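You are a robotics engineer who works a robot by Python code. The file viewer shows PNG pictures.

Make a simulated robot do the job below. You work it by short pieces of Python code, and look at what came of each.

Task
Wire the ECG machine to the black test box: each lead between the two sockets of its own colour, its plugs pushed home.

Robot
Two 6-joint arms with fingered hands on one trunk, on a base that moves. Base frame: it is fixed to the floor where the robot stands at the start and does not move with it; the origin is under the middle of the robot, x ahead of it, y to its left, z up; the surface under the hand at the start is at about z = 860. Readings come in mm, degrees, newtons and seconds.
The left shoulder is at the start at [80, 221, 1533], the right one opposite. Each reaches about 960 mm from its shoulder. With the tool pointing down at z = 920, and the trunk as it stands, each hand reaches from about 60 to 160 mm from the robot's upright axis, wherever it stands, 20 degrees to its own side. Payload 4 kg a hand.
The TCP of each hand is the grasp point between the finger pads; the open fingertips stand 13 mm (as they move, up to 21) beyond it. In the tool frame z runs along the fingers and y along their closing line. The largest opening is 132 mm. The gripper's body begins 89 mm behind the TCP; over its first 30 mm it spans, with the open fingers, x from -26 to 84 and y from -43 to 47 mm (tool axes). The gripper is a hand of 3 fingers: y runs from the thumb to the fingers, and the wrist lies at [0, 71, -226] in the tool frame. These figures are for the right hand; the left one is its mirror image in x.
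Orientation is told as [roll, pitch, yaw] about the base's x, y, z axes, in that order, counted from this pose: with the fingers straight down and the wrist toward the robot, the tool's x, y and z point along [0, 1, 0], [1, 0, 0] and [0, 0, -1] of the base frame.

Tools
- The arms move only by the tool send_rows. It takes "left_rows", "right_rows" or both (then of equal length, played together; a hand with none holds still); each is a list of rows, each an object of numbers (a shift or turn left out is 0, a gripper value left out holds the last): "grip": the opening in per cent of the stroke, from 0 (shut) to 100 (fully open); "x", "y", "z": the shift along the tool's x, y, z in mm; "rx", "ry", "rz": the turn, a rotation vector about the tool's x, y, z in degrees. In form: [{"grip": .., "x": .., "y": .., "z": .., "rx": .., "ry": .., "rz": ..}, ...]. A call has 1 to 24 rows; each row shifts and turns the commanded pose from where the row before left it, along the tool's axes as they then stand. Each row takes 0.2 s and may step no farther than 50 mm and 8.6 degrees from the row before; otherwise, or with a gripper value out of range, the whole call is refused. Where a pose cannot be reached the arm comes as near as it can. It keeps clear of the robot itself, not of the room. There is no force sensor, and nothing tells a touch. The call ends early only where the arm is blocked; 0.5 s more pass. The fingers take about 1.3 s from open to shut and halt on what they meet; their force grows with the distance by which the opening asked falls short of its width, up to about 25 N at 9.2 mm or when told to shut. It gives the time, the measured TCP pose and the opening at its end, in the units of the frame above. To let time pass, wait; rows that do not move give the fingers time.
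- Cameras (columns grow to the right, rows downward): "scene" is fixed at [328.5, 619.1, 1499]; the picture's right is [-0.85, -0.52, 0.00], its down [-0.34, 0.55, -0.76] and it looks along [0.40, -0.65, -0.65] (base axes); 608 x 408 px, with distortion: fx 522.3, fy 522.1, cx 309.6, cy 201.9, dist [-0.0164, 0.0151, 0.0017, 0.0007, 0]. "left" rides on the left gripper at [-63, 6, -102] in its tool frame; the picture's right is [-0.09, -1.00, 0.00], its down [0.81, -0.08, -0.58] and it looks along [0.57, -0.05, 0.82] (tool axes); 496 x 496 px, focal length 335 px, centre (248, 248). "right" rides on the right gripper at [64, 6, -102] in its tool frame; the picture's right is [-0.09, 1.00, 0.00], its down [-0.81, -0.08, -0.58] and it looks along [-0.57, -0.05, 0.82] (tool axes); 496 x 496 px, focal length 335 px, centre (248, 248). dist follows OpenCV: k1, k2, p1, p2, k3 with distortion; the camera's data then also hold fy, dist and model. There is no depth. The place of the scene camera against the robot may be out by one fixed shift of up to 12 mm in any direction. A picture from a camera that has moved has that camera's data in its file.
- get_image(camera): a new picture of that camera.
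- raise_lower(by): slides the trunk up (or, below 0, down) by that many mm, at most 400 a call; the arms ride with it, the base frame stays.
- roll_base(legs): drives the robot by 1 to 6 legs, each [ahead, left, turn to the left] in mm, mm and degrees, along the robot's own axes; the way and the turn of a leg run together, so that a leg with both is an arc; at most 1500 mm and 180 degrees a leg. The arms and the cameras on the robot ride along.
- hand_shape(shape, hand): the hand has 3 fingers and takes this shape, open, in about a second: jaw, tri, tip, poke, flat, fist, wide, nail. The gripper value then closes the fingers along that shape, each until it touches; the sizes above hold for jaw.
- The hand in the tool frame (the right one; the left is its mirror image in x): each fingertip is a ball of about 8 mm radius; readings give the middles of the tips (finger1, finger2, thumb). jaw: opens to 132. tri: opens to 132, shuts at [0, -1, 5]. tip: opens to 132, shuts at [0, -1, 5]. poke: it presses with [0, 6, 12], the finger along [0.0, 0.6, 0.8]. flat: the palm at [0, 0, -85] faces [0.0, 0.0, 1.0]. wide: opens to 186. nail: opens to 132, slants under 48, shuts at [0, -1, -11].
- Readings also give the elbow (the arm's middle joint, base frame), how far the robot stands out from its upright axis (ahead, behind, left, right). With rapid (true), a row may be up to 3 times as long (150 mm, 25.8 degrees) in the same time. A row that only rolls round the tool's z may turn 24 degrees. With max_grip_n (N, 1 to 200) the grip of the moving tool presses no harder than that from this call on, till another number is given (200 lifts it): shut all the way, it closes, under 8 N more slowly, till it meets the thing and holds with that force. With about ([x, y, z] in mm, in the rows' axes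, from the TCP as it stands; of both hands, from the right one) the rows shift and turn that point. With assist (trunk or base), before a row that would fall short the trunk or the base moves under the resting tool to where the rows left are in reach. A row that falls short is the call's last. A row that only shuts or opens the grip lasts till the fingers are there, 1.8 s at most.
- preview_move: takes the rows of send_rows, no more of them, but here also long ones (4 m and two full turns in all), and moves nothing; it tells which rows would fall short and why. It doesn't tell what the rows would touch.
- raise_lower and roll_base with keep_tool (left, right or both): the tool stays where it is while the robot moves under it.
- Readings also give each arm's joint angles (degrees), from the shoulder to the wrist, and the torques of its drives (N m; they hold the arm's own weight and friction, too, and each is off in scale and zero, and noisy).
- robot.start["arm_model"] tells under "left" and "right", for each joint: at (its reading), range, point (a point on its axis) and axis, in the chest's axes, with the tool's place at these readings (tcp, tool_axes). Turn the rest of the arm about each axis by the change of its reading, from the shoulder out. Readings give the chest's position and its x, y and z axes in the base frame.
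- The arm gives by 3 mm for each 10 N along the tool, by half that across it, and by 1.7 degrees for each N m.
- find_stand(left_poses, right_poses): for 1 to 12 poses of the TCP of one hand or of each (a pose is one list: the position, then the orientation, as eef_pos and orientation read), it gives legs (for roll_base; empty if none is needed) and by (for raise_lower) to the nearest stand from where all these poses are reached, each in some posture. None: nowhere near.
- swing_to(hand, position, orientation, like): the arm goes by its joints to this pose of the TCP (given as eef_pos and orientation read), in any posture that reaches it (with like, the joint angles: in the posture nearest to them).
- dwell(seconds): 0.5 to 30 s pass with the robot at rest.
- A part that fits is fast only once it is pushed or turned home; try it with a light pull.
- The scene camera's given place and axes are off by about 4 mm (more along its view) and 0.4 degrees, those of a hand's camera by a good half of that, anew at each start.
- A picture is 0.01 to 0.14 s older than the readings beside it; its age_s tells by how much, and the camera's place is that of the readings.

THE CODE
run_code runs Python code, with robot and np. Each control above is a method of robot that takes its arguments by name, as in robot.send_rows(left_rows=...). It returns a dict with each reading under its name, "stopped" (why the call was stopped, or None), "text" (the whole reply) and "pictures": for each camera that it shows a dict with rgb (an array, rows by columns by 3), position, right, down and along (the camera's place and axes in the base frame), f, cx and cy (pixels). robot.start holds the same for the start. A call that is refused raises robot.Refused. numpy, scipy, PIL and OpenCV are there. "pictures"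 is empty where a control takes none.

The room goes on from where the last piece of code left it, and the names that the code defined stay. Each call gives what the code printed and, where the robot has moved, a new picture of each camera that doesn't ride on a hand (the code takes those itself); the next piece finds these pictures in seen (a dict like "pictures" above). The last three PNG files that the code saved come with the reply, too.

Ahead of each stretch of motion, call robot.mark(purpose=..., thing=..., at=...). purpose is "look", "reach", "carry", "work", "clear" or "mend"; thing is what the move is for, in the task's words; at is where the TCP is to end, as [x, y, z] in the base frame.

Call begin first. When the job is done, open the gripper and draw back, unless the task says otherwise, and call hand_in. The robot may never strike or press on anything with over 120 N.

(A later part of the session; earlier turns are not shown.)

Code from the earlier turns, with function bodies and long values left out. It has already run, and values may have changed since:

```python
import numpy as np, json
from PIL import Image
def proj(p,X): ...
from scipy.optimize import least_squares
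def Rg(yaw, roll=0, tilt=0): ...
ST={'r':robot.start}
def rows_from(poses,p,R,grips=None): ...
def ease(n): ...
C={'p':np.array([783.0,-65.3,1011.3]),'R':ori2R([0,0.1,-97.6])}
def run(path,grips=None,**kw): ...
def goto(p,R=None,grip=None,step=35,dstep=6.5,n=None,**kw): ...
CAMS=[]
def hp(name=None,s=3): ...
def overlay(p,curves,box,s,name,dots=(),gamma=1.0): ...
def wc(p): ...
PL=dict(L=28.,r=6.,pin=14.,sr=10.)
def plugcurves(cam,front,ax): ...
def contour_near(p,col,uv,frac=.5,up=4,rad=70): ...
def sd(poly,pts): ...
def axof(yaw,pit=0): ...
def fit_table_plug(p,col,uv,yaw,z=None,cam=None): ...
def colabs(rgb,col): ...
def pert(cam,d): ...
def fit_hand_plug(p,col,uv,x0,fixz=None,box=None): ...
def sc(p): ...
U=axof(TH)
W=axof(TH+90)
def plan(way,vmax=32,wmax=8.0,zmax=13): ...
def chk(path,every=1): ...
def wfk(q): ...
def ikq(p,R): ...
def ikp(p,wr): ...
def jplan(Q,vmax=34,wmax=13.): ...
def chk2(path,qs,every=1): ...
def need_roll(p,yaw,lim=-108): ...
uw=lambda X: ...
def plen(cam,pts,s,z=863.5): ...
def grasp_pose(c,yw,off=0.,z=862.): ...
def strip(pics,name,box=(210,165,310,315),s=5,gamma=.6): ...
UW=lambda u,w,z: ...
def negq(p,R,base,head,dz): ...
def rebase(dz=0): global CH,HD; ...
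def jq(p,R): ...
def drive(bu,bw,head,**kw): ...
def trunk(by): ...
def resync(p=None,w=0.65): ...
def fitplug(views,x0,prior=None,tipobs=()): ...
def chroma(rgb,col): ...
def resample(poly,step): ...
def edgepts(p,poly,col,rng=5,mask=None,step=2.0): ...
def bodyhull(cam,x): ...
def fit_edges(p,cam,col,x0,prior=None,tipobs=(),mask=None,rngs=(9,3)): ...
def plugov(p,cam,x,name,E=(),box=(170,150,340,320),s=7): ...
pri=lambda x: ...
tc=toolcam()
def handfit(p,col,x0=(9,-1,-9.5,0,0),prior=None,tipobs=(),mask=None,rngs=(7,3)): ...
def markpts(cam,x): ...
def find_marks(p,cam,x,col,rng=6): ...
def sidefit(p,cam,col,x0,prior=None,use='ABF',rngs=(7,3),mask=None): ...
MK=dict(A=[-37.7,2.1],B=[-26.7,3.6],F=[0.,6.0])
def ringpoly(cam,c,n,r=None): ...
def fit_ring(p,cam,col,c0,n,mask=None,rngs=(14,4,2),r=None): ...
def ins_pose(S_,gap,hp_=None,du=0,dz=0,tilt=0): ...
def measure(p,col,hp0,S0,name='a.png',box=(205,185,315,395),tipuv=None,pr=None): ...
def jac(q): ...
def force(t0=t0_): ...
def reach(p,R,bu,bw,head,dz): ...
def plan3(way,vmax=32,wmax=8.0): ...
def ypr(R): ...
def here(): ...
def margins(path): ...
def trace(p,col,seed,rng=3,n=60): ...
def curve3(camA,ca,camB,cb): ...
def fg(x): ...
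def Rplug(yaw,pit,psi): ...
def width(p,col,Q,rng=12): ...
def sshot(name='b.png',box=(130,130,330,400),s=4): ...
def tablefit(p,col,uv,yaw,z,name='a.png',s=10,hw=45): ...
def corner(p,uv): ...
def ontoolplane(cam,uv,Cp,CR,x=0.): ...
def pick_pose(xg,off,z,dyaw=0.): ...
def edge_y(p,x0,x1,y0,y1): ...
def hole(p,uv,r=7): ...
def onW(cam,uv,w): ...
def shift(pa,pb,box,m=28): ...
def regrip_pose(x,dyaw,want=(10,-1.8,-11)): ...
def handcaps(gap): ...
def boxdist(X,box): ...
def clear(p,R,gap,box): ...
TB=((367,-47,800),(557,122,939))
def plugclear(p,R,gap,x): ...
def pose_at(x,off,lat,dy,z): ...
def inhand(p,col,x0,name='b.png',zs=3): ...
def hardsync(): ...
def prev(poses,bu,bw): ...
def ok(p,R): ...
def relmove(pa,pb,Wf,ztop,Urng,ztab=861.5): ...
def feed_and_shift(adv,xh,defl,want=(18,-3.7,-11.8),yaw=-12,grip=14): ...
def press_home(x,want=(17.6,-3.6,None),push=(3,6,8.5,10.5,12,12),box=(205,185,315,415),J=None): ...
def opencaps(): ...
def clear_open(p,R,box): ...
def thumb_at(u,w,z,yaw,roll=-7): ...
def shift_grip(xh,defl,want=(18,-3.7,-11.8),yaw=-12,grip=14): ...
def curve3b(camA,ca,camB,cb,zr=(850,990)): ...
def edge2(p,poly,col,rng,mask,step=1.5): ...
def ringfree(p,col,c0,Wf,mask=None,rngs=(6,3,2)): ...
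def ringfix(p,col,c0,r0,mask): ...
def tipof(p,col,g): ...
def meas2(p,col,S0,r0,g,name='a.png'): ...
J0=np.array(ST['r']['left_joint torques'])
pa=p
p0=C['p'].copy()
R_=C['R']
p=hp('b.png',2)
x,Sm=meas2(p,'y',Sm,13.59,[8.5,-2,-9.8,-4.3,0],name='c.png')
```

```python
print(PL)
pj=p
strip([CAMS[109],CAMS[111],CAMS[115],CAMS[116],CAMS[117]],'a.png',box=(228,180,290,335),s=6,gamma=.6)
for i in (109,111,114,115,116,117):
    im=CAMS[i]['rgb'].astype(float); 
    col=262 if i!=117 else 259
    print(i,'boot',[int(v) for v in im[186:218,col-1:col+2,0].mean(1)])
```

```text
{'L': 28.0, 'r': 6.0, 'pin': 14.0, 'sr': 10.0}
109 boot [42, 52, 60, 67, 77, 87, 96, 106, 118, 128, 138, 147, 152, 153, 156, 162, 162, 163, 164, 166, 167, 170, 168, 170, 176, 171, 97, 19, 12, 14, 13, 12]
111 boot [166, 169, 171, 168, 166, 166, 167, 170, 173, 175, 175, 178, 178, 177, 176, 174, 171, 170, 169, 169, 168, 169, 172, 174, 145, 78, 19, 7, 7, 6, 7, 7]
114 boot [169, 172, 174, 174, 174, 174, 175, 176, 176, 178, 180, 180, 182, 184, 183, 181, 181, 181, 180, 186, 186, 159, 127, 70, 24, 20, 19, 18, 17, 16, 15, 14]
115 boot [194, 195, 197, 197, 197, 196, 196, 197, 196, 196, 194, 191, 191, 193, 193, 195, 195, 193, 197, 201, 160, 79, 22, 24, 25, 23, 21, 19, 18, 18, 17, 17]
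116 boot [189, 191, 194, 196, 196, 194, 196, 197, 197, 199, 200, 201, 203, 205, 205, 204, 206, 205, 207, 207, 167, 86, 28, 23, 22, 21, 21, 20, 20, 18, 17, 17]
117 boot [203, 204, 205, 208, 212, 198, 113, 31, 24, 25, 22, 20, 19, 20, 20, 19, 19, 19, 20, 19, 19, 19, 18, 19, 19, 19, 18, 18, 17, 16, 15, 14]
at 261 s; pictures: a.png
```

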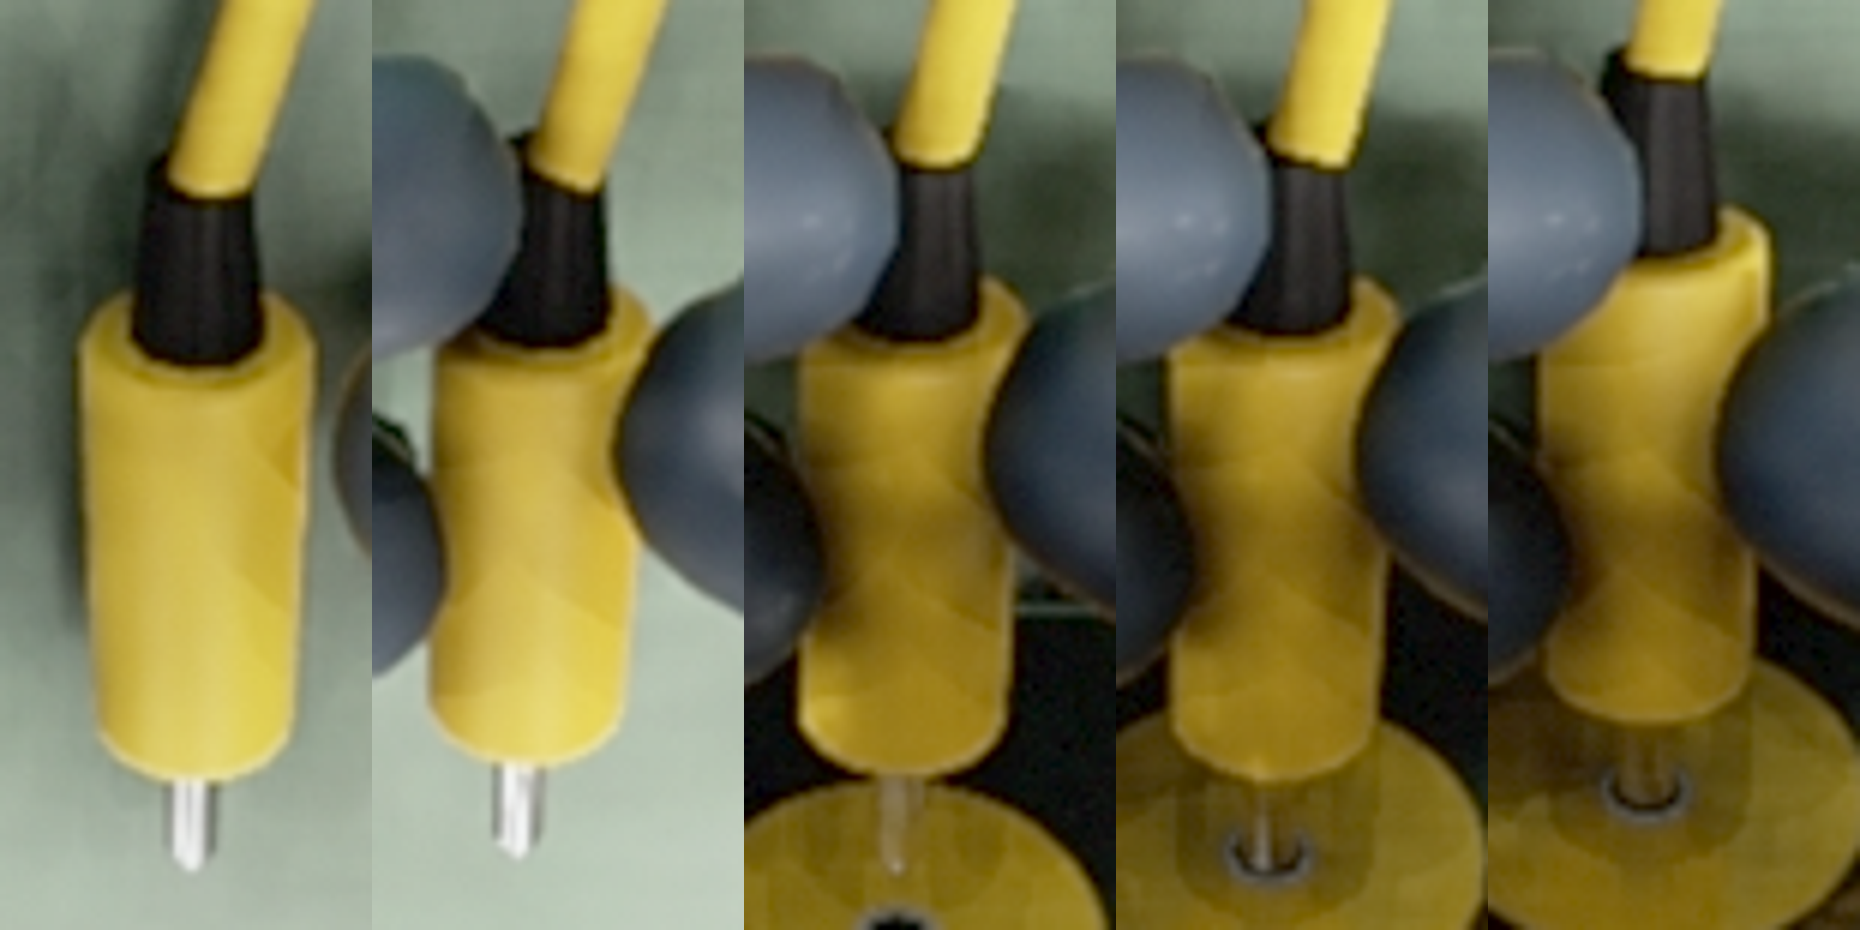

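```python
print(MK)
obs={109:dict(A=212.1,B=240.5,F=309.5,T=324.5),111:dict(A=210.7,B=237.5,F=307.3,T=322.6),115:dict(A=206.8,B=235.8,F=308.8,T=325.7),116:dict(A=206.9,B=235.3,F=309.7),117:dict(A=192.1,B=222.5,F=299.8)}
def marks(x,y,z,pit,off):
    xx=np.array([x,y,z,-4.5,pit]); M,ax=markpts(tc,xx); M['T']=xx[:3]+28*ax
    return {k:proj(tc,M[k]+ax*off.get(k,0))[0][1] for k in M}
for z109 in (-11.5,-10,-8.5):
    s=least_squares(lambda v:[marks(v[0],-3.5,z109,0,dict(A=v[1],B=v[2],T=v[3]))[k]-obs[109][k] for k in 'ABFT'],[8,0,0,0]); off=dict(A=s.x[1],B=s.x[2],T=s.x[3]); print('z109',z109,s.x)
    for i in (111,115,117):
        o=[]
        for z in (-12,-10.5,-9,-7.5):
            s=least_squares(lambda v:[marks(v[0],-2,z,v[1],off)[k]-obs[i][k] for k in obs[i]],[8,0]); o.append((z,*np.round(s.x,1).tolist(),round(float(z+26*np.sin(np.radians(s.x[1]))),1),round(float(np.abs(s.fun).max()),2)))
        print('  ',i,o)
c_=CAMS[117]; print('ring in tool',c_['C'][1].T@(Sm-c_['C'][0]))
```

```text
{'A': [-37.7, 2.1], 'B': [-26.7, 3.6], 'F': [0.0, 6.0]}
z109 -11.5 [ 7.8  1.2 -0.7  0.3]
   111 [(-12, 6.6, 0.9, -11.6, 0.95), (-10.5, 7.8, -0.2, -10.6, 0.81), (-9, 9.0, -1.3, -9.6, 0.67), (-7.5, 10.2, -2.4, -8.6, 0.74)]
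   115 [(-12, 6.5, -2.9, -13.3, 0.26), (-10.5, 7.7, -4.1, -12.4, 0.67), (-9, 8.9, -5.3, -11.4, 1.09), (-7.5, 10.1, -6.6, -10.5, 1.51)]
   117 [(-12, 2.1, -4.9, -14.2, 0.15), (-10.5, 3.4, -7.3, -13.8, 0.1), (-9, 4.6, -9.9, -13.5, 0.36), (-7.5, 5.9, -12.7, -13.2, 0.64)]
z109 -10 [ 9.3  0.5 -1.2  0.5]
   111 [(-12, 6.9, 1.9, -11.1, 1.18), (-10.5, 8.1, 0.9, -10.1, 0.95), (-9, 9.3, -0.2, -9.1, 0.81), (-7.5, 10.5, -1.3, -8.1, 0.67)]
   115 [(-12, 6.9, -1.7, -12.8, 0.36), (-10.5, 8.0, -2.9, -11.8, 0.25), (-9, 9.2, -4.1, -10.9, 0.65), (-7.5, 10.4, -5.3, -9.9, 1.06)]
   117 [(-12, 2.4, -2.8, -13.3, 0.4), (-10.5, 3.6, -5.0, -12.7, 0.15), (-9, 4.8, -7.3, -12.3, 0.1), (-7.5, 6.1, -9.8, -11.9, 0.35)]
z109 -8.5 [10.8 -0.2 -1.8  0.6]
   111 [(-12, 7.3, 3.0, -10.7, 1.4), (-10.5, 8.5, 1.9, -9.6, 1.17), (-9, 9.6, 0.9, -8.6, 0.95), (-7.5, 10.8, -0.2, -7.6, 0.81)]
   115 [(-12, 7.2, -0.6, -12.3, 0.63), (-10.5, 8.4, -1.8, -11.3, 0.36), (-9, 9.6, -2.9, -10.3, 0.24), (-7.5, 10.8, -4.1, -9.4, 0.64)]
   117 [(-12, 2.6, -0.9, -12.4, 0.64), (-10.5, 3.8, -2.9, -11.8, 0.4), (-9, 5.1, -5.0, -11.2, 0.16), (-7.5, 6.3, -7.2, -10.8, 0.09)]
ring in tool [ 26.5  -3.5 -13. ]
at 261 s; pictures: none, as the robot has not moved
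```

```python
robot.mark(purpose='mend',thing='yellow lead plug, tilted in the test box socket',at=[float(v) for v in C['p']+W*6+[0,0,4]])
p0=C['p'].copy(); R0_=C['R']; piv=np.array([31,-4,-13.3]); y0=ypr(R0_)[0]
def about(back,up,tilt,dyaw):
    R_=Rg(y0+dyaw,0,tilt); return (p0+R0_@piv+W*back+[0,0,up]-R_@piv,R_)
path=[about(3,0,0,0),about(5.8,0,-1,-.2),about(6.5,.3,-3.5,-.6),about(6.5,.6,-6,-1)]
print(margins(path),[round(clear(a,b,8,TB),1) for a,b in path]); t_=robot.preview_move(left_rows=rows_from(path,C['p'],C['R'],None))['text']; assert 'fall short' not in t_,t_
run(path); p=hp('b.png',2); force(J0)
strip([pj,p],'a.png',box=(218,175,300,345),s=7,gamma=.6)
```

```text
[23.0, 23.0, 24.0, 25.0] [np.float64(2.2), np.float64(4.5), np.float64(4.0), np.float64(2.8)]
t 262.1 stopped None pos [421.1, 249.6, 892.9] ori [-5.3, 0.6, -172.6] gap 6.4 q [-6.4, -17.8, 0.0, 122.8, -36.6, -86.1, -126.2] chest [-23.7, 329.1, 1434.7]
   tips [[-12.3, 9.0, -12.0], [12.1, 9.6, -10.6], [0.1, -12.9, -13.3]] tq [-0.22, 3.55, 0.15, 4.51, -0.47, 0.06, -0.1]
   meas-cmd [ 3.6 -2.2 -0.5] rot [-0.62, -0.69, -0.25]
   cam in cmd tool [ -63.6    4.8 -100.9]
   F(U,W,z) 2.1 -1.8 -2.4
at 262 s; pictures: scene, b.png, a.png
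```

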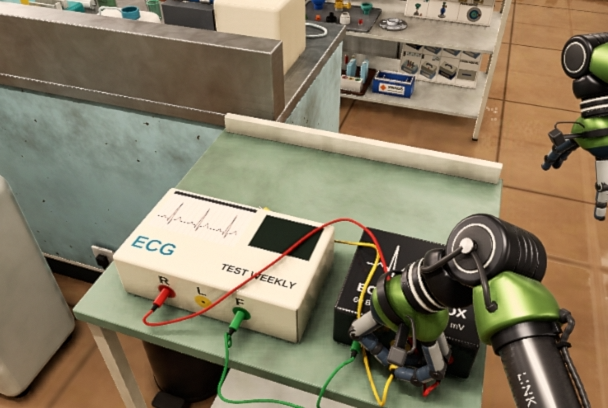

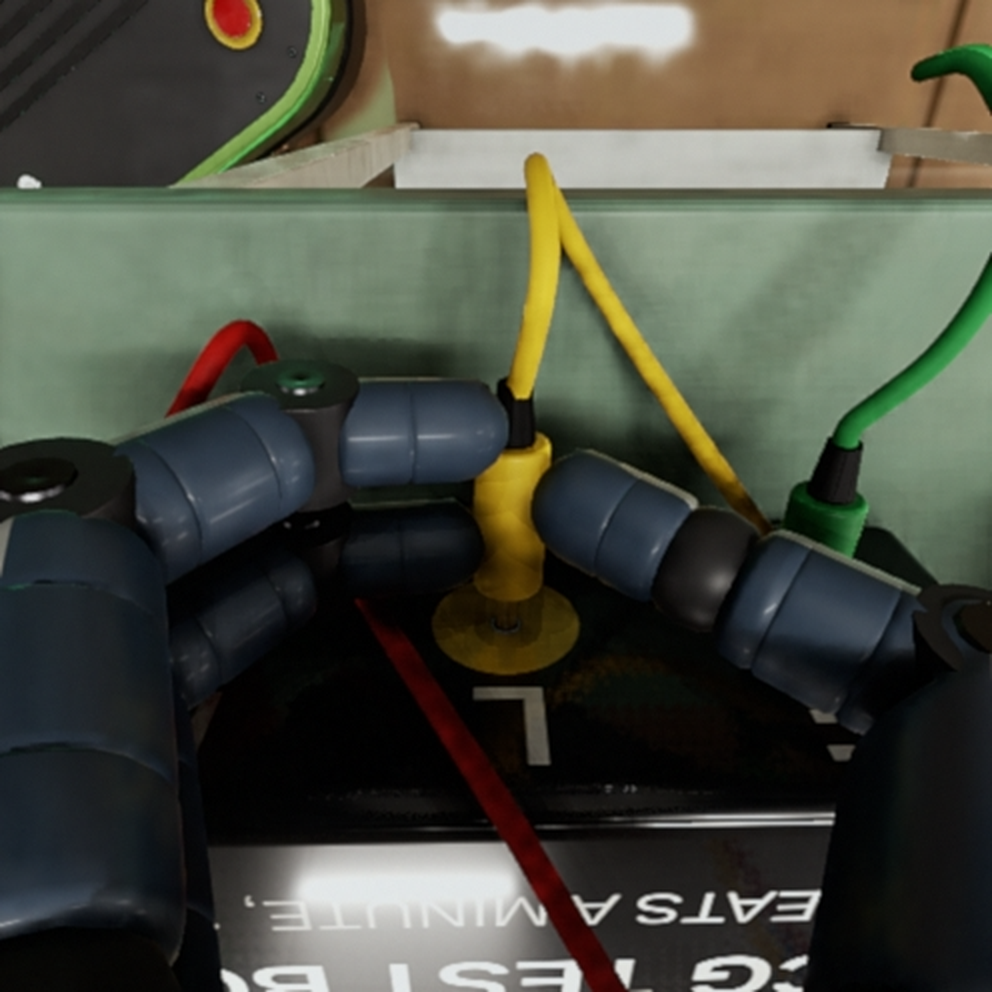

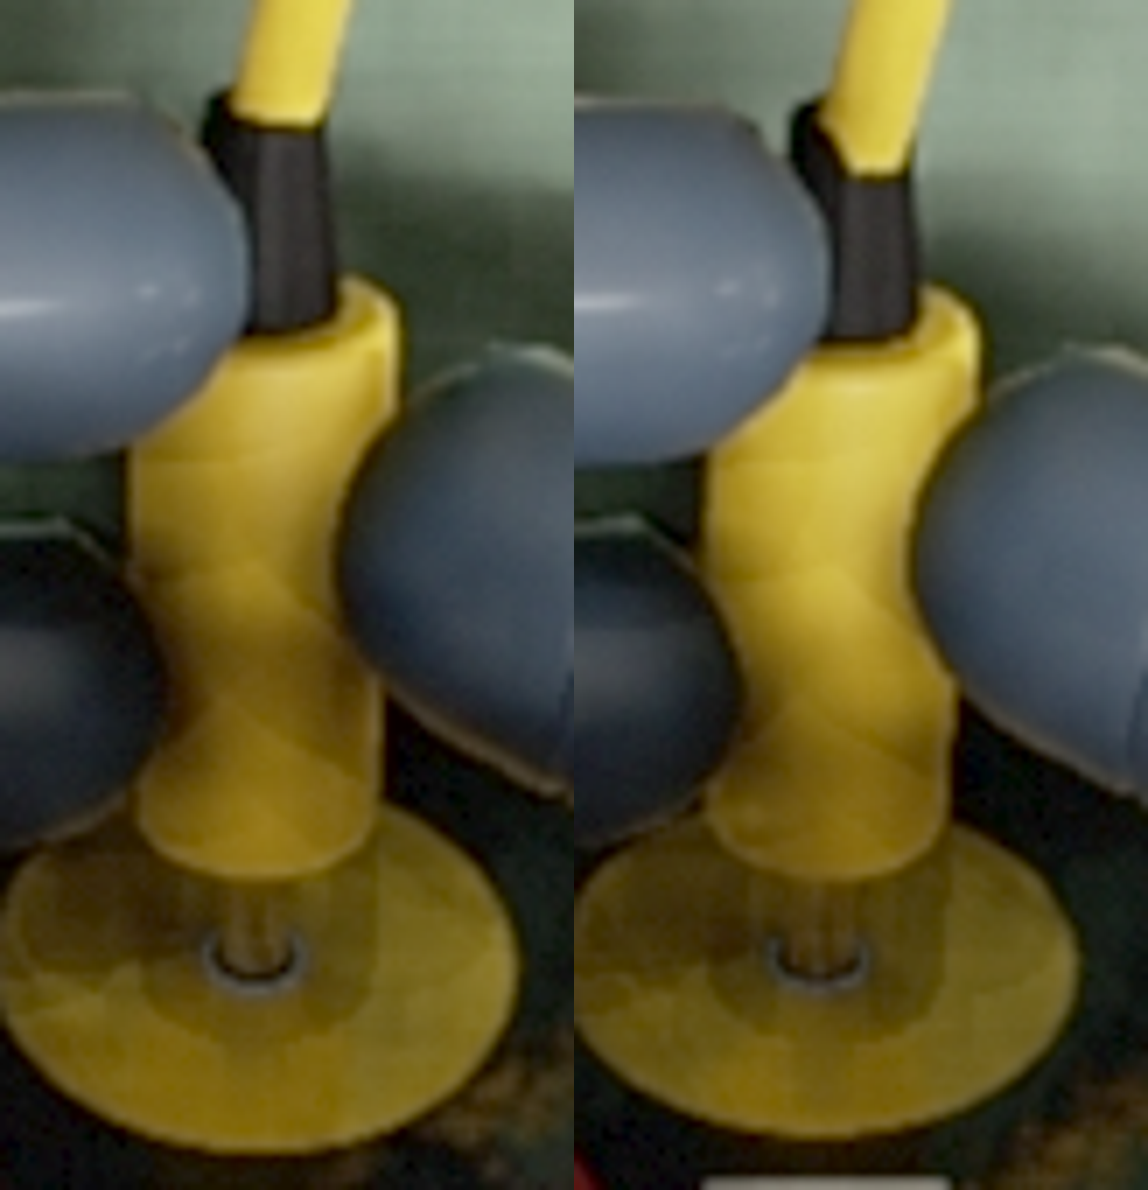

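```python
pa=p; p0=C['p'].copy(); R_=C['R']
robot.mark(purpose='work',thing='yellow lead plug into the test box yellow socket',at=[float(v) for v in p0-W*5+[0,0,1]])
run([(p0+[0,0,.9],R_),(p0+[0,0,1.0]-W*2.5,R_),(p0+[0,0,1.0]-W*5,R_)])
p=hp('b.png',2); force(J0)
strip([pa,p],'a.png',box=(218,175,300,345),s=7,gamma=.6)
```

```text
t 263.1 stopped None pos [420.9, 248.1, 894.6] ori [-5.4, 0.5, -172.6] gap 6.3 q [-6.7, -17.2, 0.0, 122.4, -36.8, -86.6, -126.2] chest [-23.6, 328.7, 1435.4]
   tips [[-12.3, 9.0, -12.0], [12.1, 9.6, -10.6], [0.1, -12.9, -13.3]] tq [-0.5, 7.26, -0.88, 5.65, 0.07, 0.66, 0.27]
   meas-cmd [2.3 1.1 0.2] rot [-0.53, -0.57, -0.25]
   cam in cmd tool [ -66.5    5.7 -101. ]
   F(U,W,z) 3.8 -7.2 -1.4
at 263 s; pictures: scene, b.png, a.png
```

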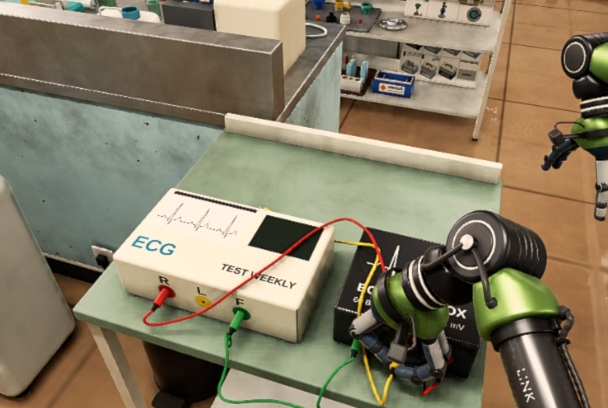

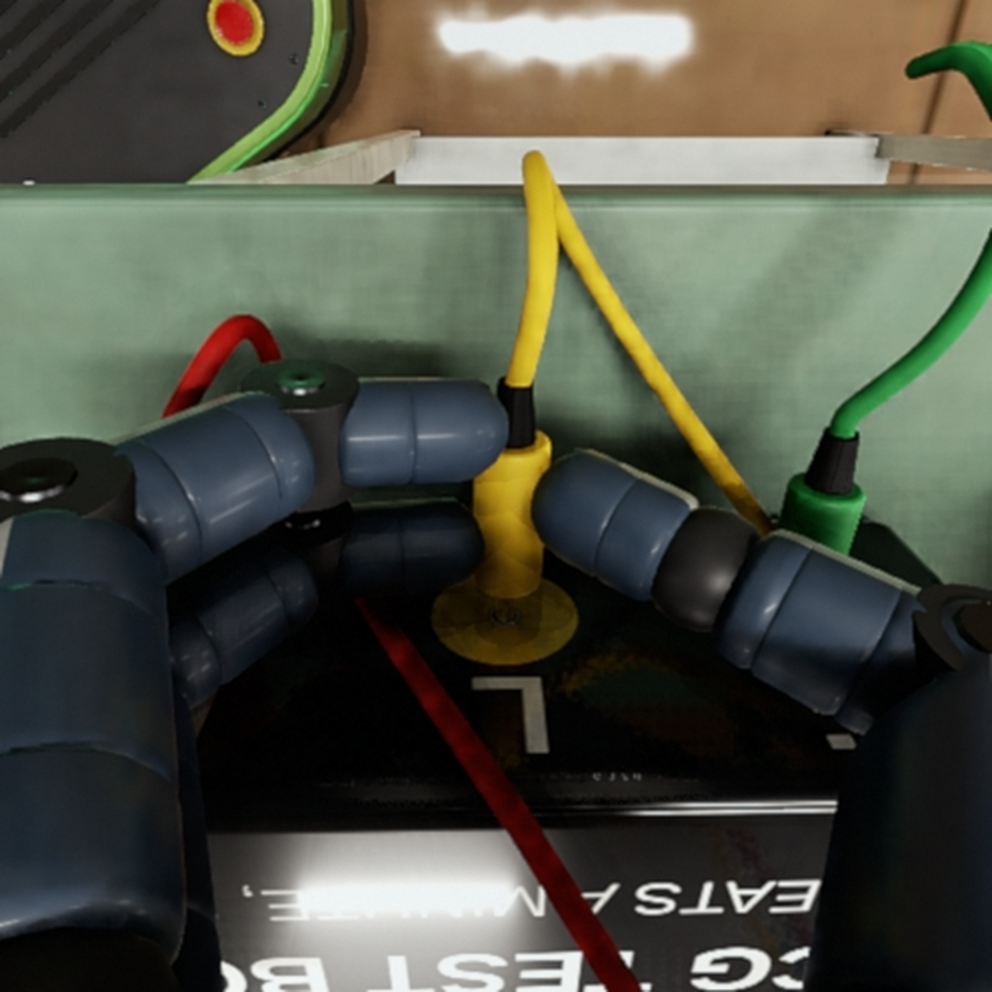

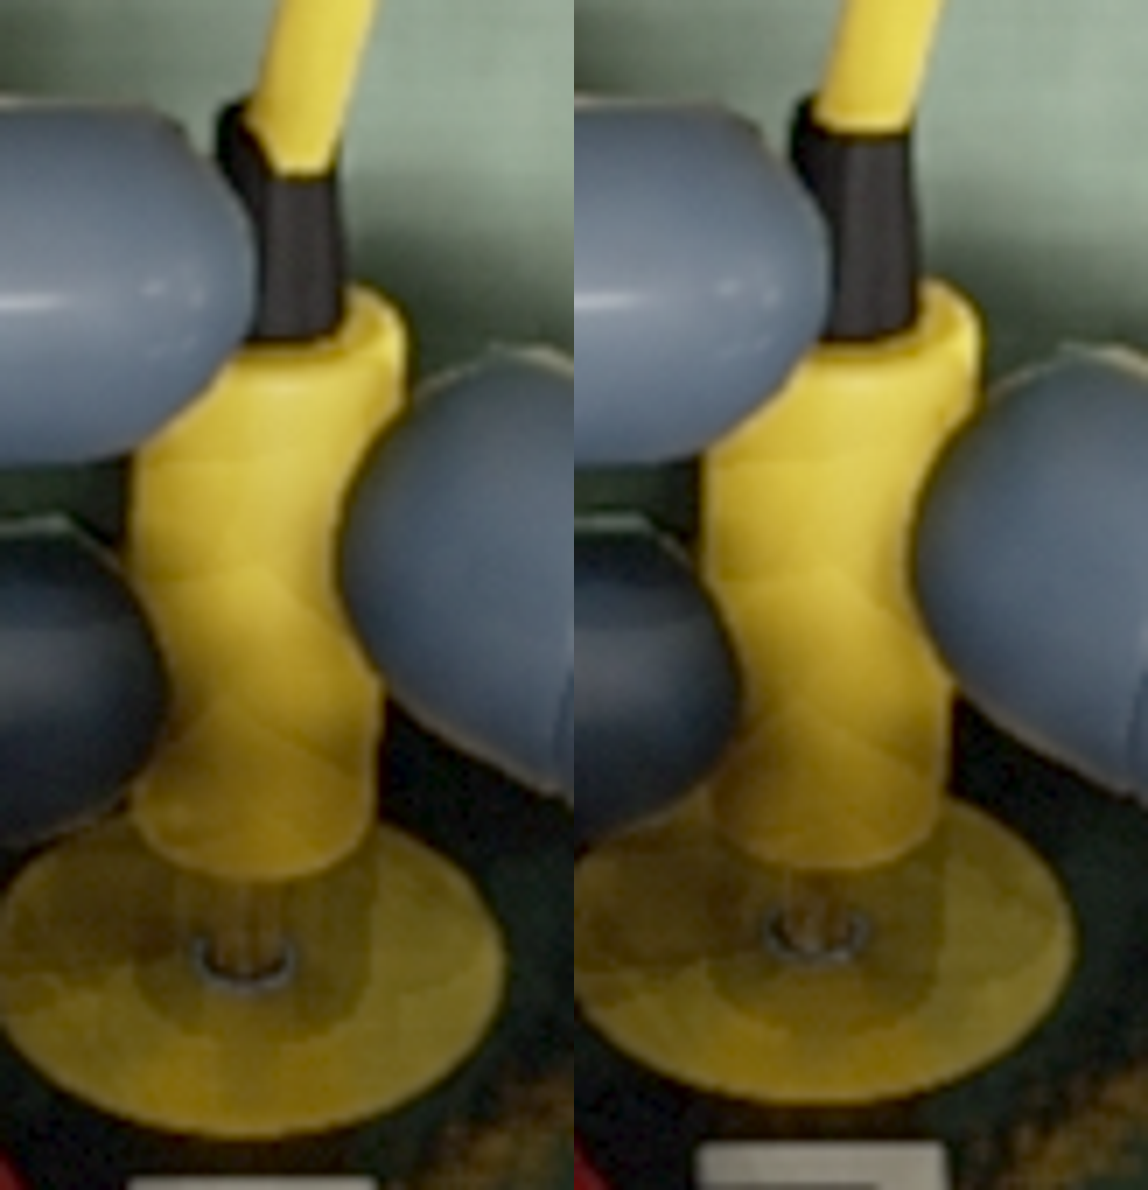

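```python
def gapof(c_,col,S0,r0,vF,rng=None):
    """gap body-face for a level plug, from the ring and the front edge's row"""
    cam=wc(c_); uv=proj(cam,S0)[0]; c=ringfix(c_,col,S0,r0,lambda q_:q_[1]>uv[1]-8)
    gs=np.linspace(-2,16,181); v=proj(cam,c+gs[:,None]*W+[0,0,6])[:,1]
    return round(float(np.interp(-vF,-v,gs)),1),proj(cam,c)[0].round(1),c
strip([CAMS[i] for i in (66,67,82,101,102,119)],'a.png',box=(230,270,290,360),s=5,gamma=.5)
im=Image.open('a.png'); from PIL import ImageDraw
dr=ImageDraw.Draw(im)
for v in range(280,360,10): dr.line([(0,(v-270+.5)*5),(im.width,(v-270+.5)*5)],fill=(0,255,255),width=1); dr.text((2,(v-270)*5-9),str(v),fill=(255,255,255))
im.resize((im.width,im.height*2)).save('a.png')
```

```text
at 263 s; pictures: a.png
```

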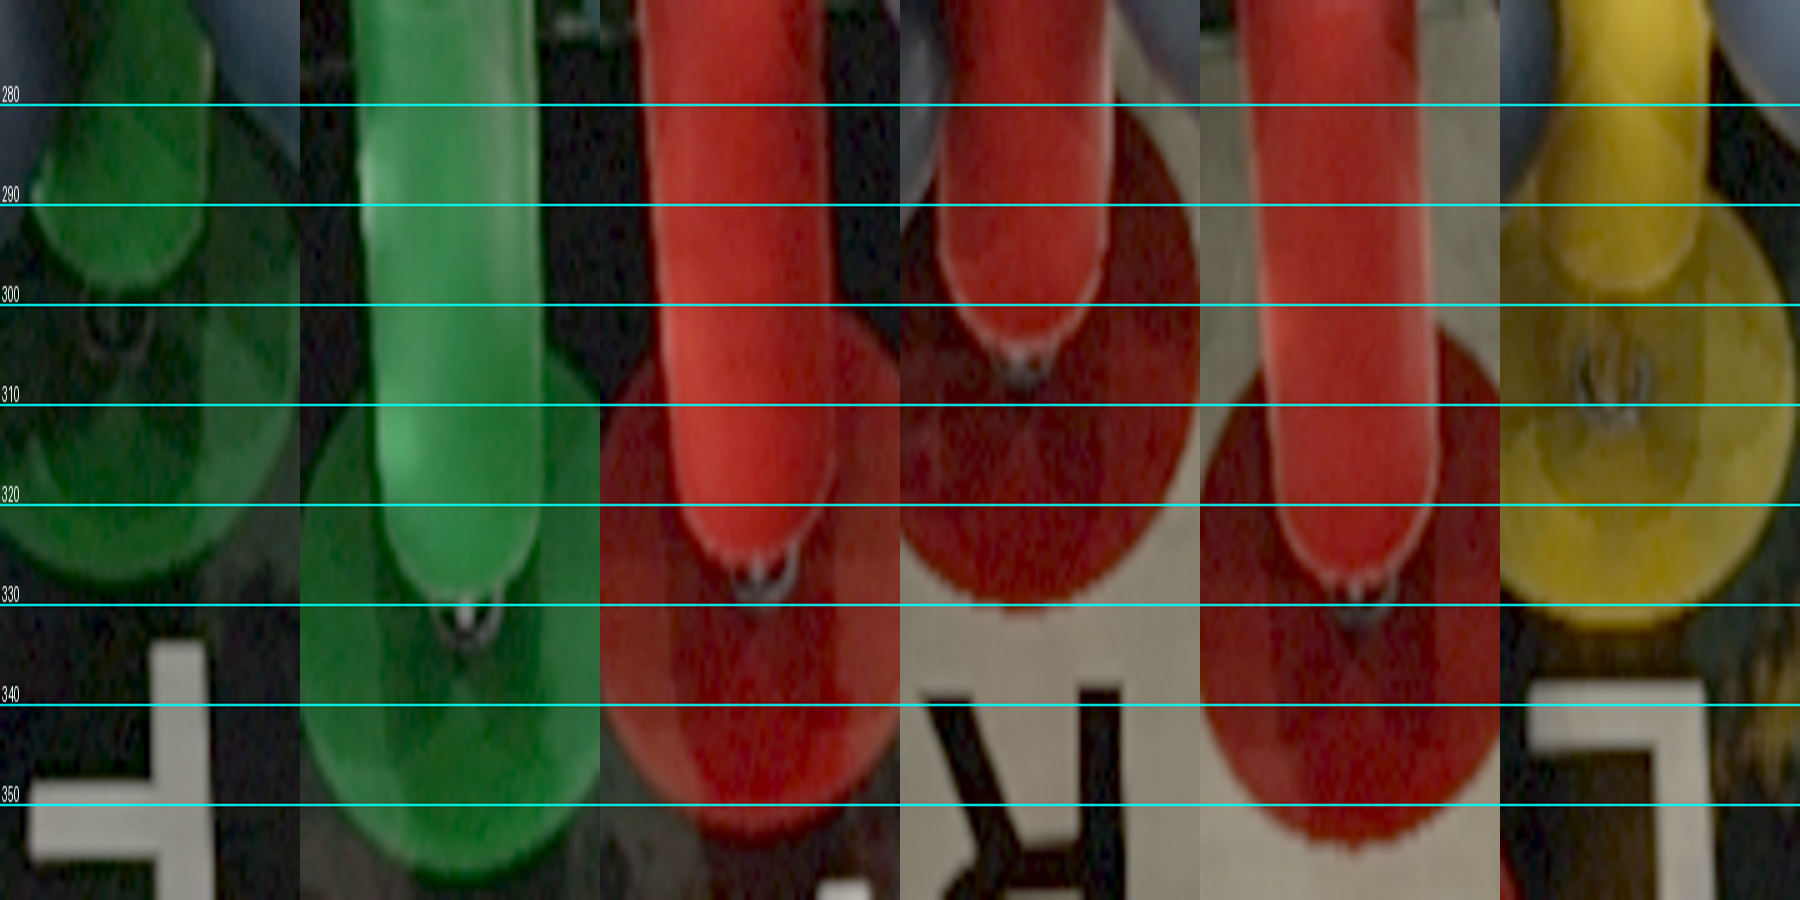

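```python
pa=p; p0=C['p'].copy(); R_=C['R']
run([(p0+[0,0,-.4]-U*.7,R_),(p0+[0,0,-.5]-U*.8-W*2.6,R_)])
p=hp('b.png',2); force(J0)
strip([pa,p],'a.png',box=(218,175,300,345),s=7,gamma=.6)
```

```text
t 264.1 stopped None pos [420.6, 245.2, 894.2] ori [-5.5, 0.5, -172.5] gap 6.3 q [-7.1, -16.9, 0.0, 122.2, -36.9, -87.0, -125.9] chest [-23.5, 328.5, 1435.4]
   tips [[-12.3, 9.0, -12.0], [12.1, 9.6, -10.6], [0.1, -12.9, -13.3]] tq [-1.66, 7.02, 0.04, 5.76, -0.04, 0.44, 0.11]
   meas-cmd [2.2 1.  0.3] rot [-0.43, -0.56, -0.15]
   cam in cmd tool [ -66.3    4.7 -101. ]
   F(U,W,z) 0.9 -7.4 -0.2
at 264 s; pictures: scene, b.png, a.png
```

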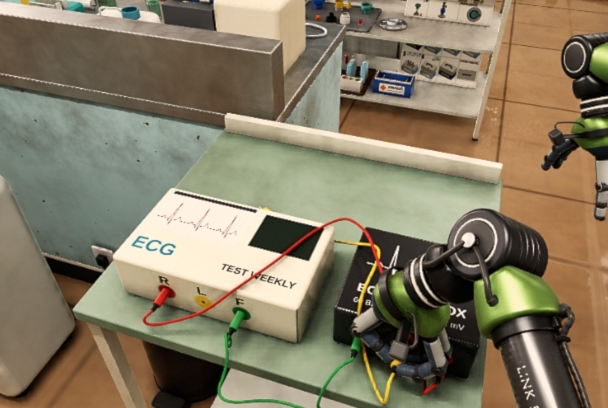

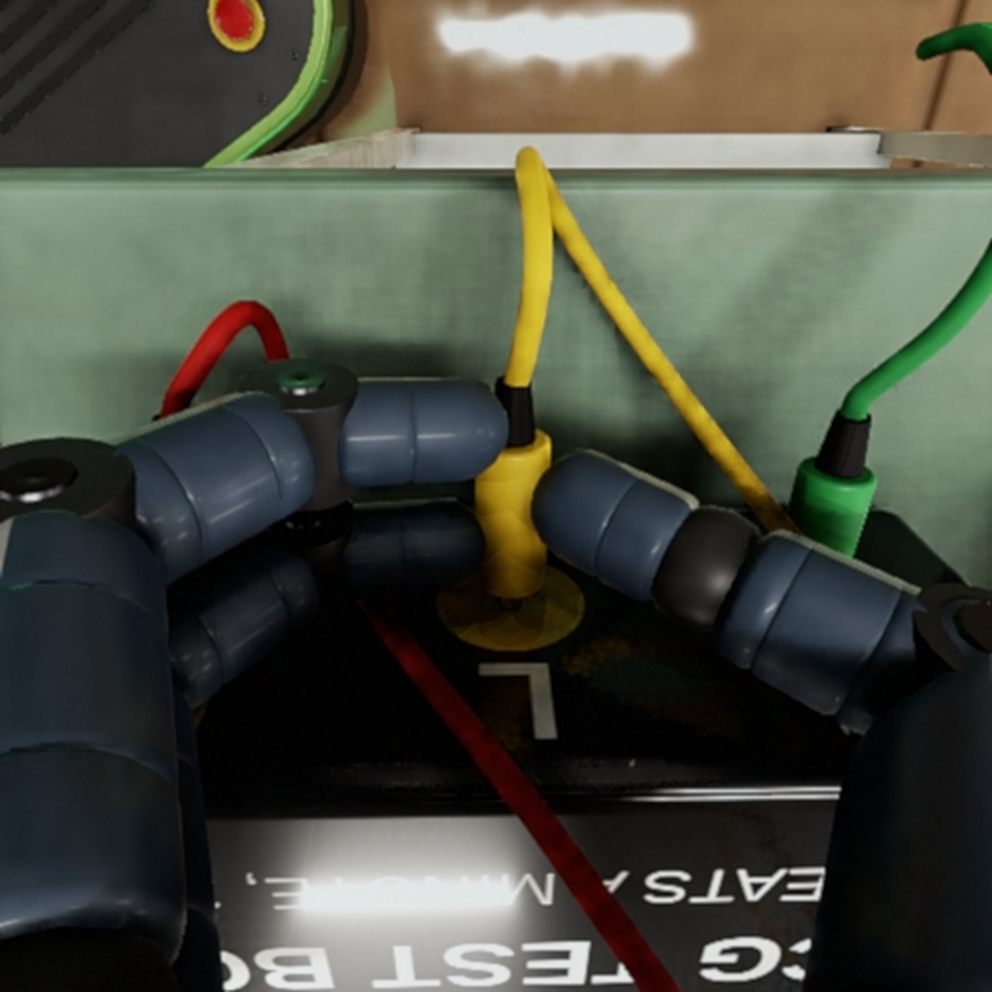

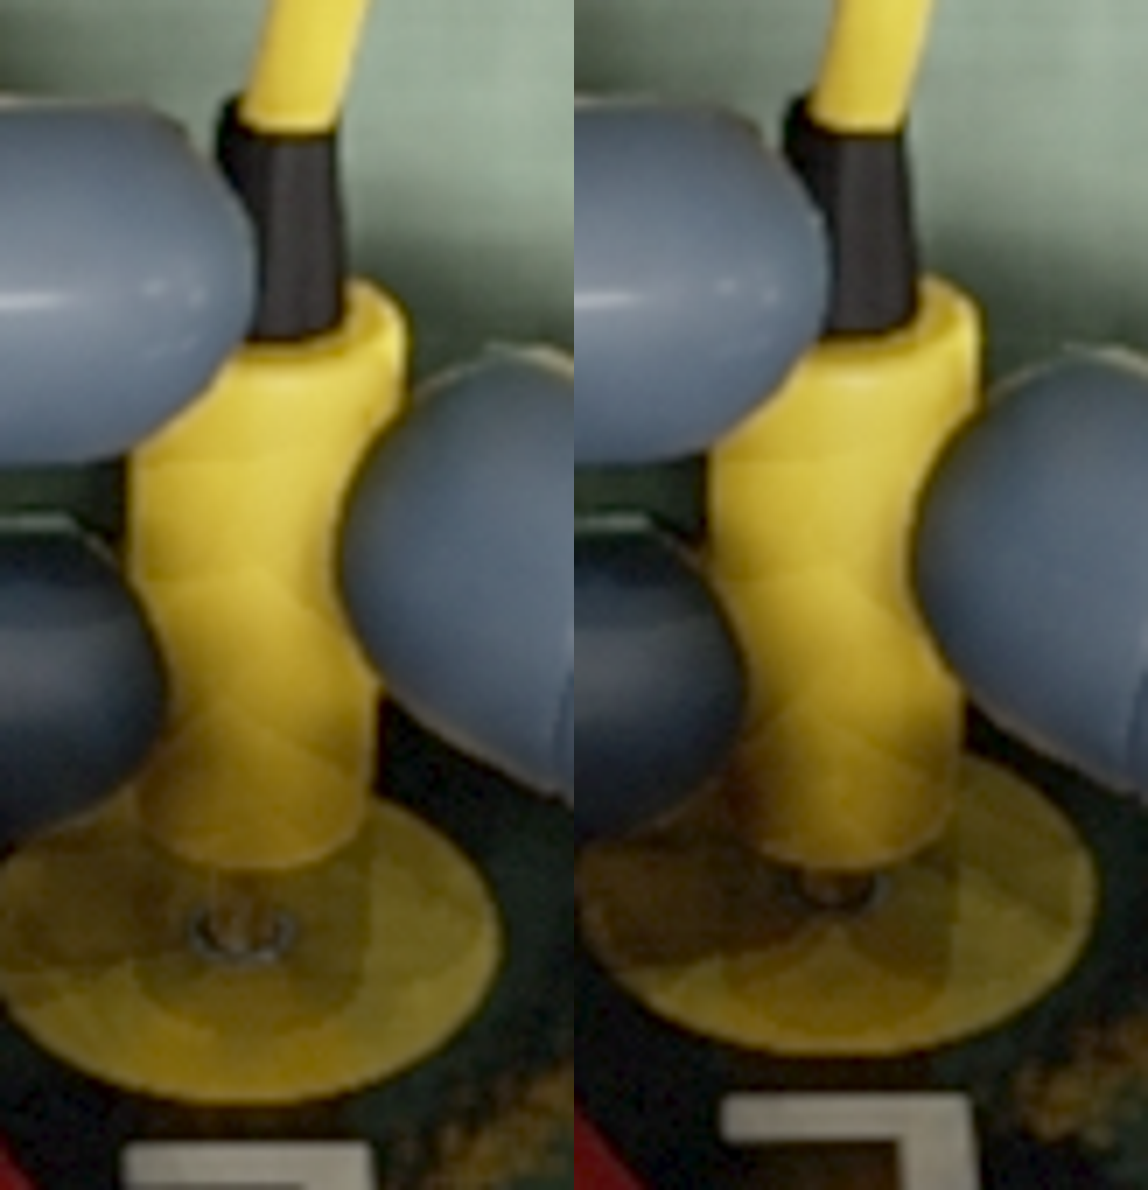

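```python
shift_grip([4,-2.0,-9.3],1.8)
p=hp('b.png',2); x,Sm2,d=measure(p,'y',np.array([18,-3.7,-11.8,-11,0.]),UW(464,123,903),name='a.png')
strip([CAMS[82],CAMS[102],p],'c.png',box=(205,185,315,385),s=5,gamma=.6)
```

```text
t 265.5 stopped None pos [421.2, 258.6, 891.9] ori [0.3, 0.6, -179.3] gap 18.8 q [-1.2, -23.0, 0.0, 126.3, -29.6, -75.0, -131.9] chest [-24.1, 329.0, 1436.7]
   tips [[-12.2, 17.2, -11.0], [12.1, 17.8, -11.2], [0.1, -19.1, -11.8]] tq [-0.33, 1.17, -0.38, 4.78, -0.17, 0.07, -0.17]
   meas-cmd [ 4.6 -0.7  1. ] rot [-0.29, -0.6, -0.25]
   cam in cmd tool [ -64.7    3.1 -102.1]
plug [ 16.7  -3.4 -11.9 -11.4   2.9] [-0.  0.] ring [ 34.   -7.2 -12.3] 0.08 33 world (464.1, 124.6) 903.2 
 hole-tip: dU 0.4 dW 10.2 dz 1.8
at 266 s; pictures: scene, b.png, a.png, c.png
```

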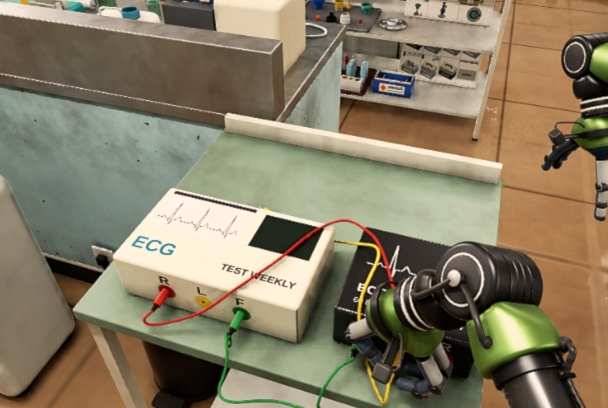

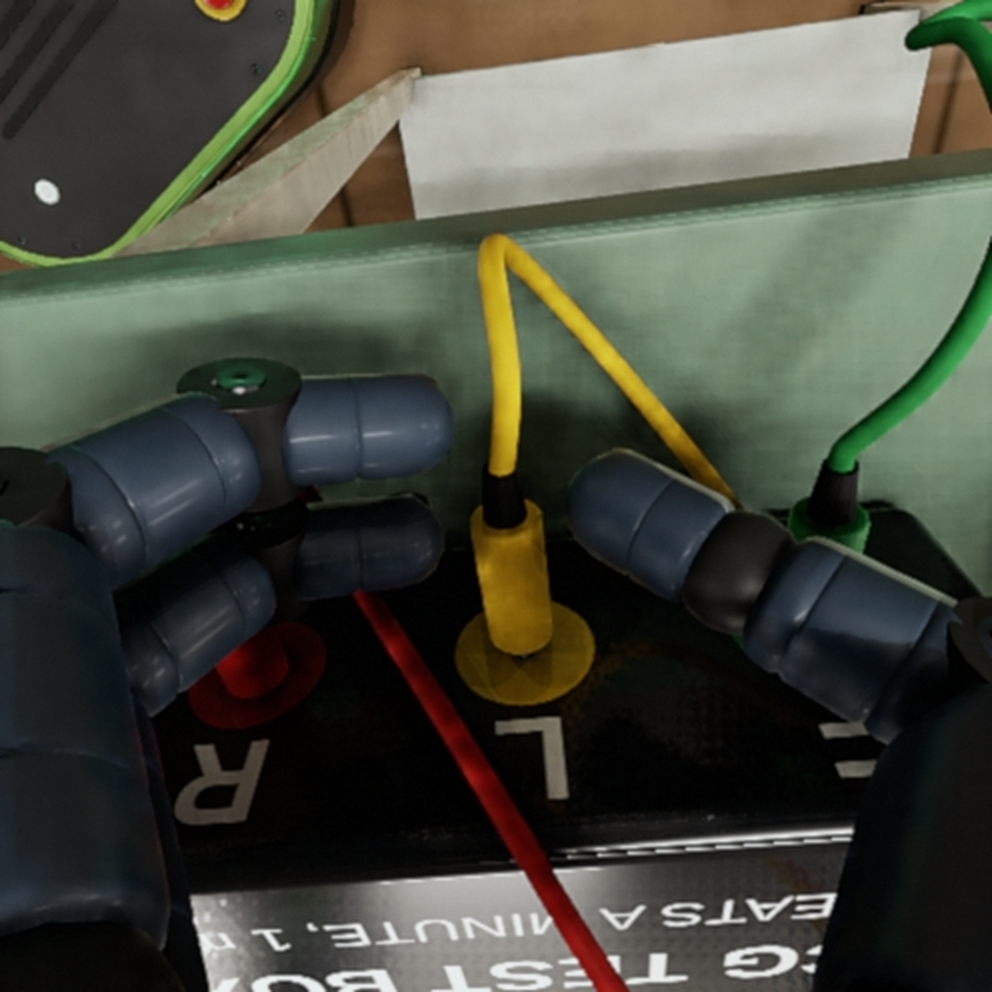

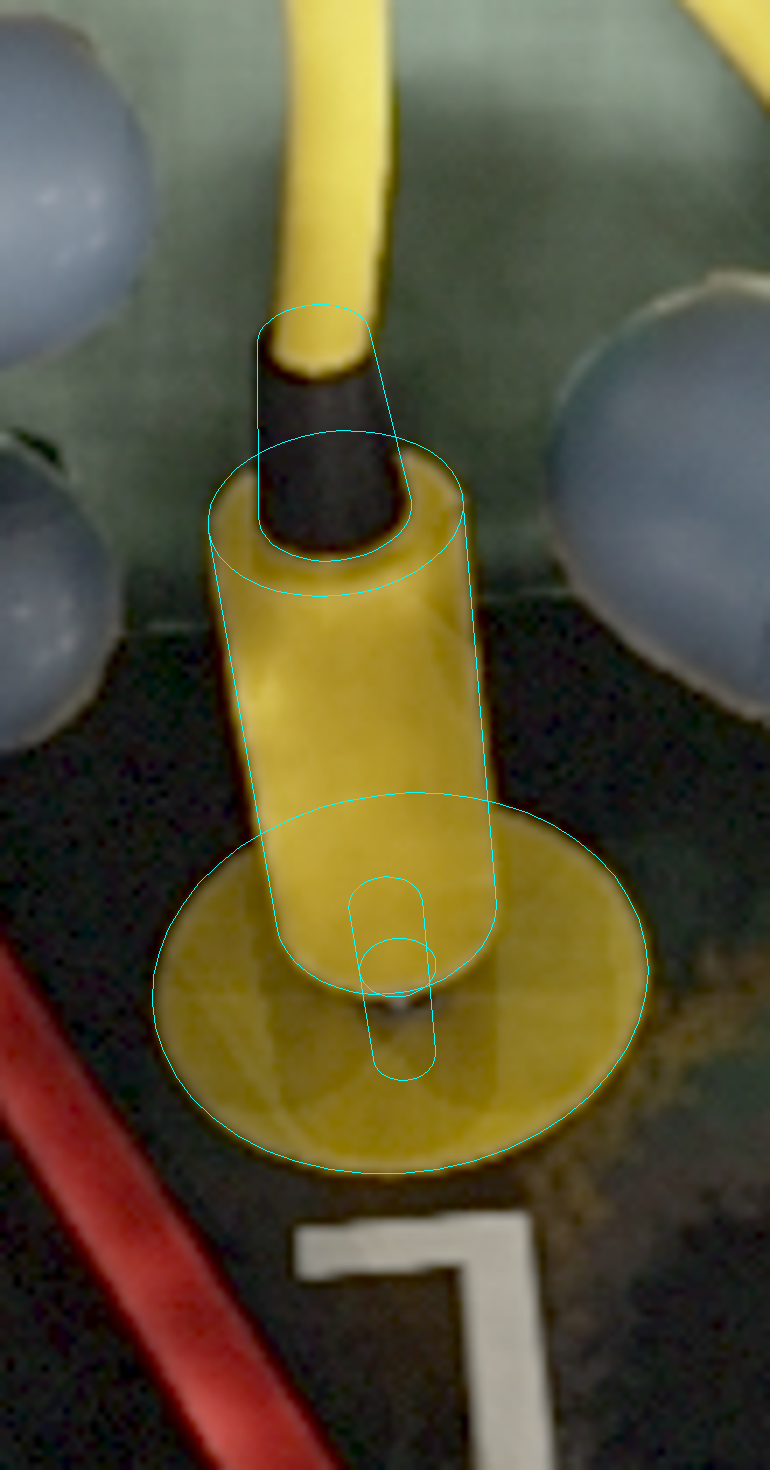

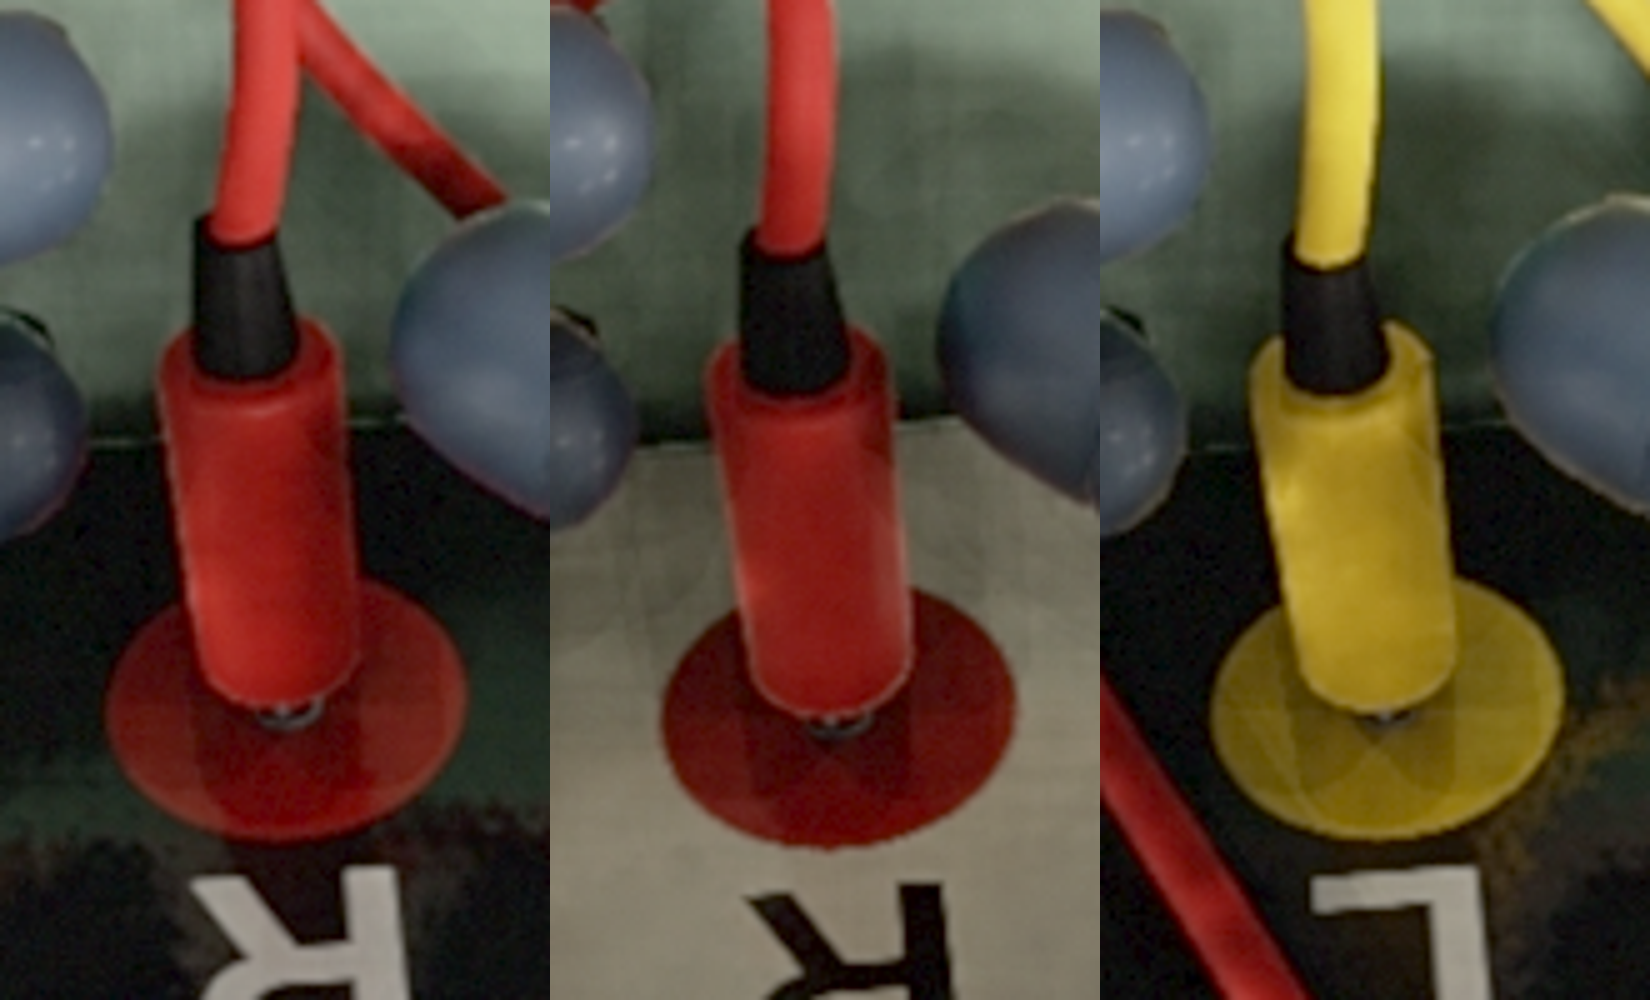

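```python
J0,b,c=press_home(x,want=(17.6,-3.6,-12.6),push=(3,6,9,12,14.5,16,16))
```

```text
adjust (-0.0, 1.0) -0.6923569865795116
t 267.1 stopped None pos [420.1, 260.4, 890.9] ori [0.3, 0.7, -179.2] gap 0.7 q [-1.1, -23.2, 0.0, 126.3, -29.6, -74.8, -131.9] chest [-24.1, 329.1, 1436.7]
   tips [[-12.6, 4.5, -10.1], [12.0, 9.8, -11.0], [-0.4, -11.5, -11.5]] tq [-0.25, 1.14, -0.69, 4.92, -0.14, 0.05, -0.2]
   meas-cmd [3.7 0.2 0.6] rot [-0.29, -0.7, -0.15]
   cam in cmd tool [ -64.2    4.5 -101.6]
t 268.6 stopped None pos [421.3, 251.8, 890.1] ori [0.2, 0.6, -179.0] gap 0.3 q [-2.6, -21.5, 0.0, 124.9, -30.3, -76.0, -130.8] chest [-24.7, 333.1, 1436.2]
   tips [[-11.8, 2.8, -10.8], [12.0, 9.8, -12.3], [-0.3, -7.7, -13.7]] tq [-3.12, 11.37, -0.48, 6.47, 1.74, 2.12, 0.95]
   meas-cmd [ 1.3  7.2 -0.2] rot [-0.19, -0.6, 0.05]
   cam in cmd tool [ -71.2    5.2 -101.6]
   F(U,W,z) 3.5 -19.2 -3.0
at 269 s; pictures: scene, b.png, a.png
```

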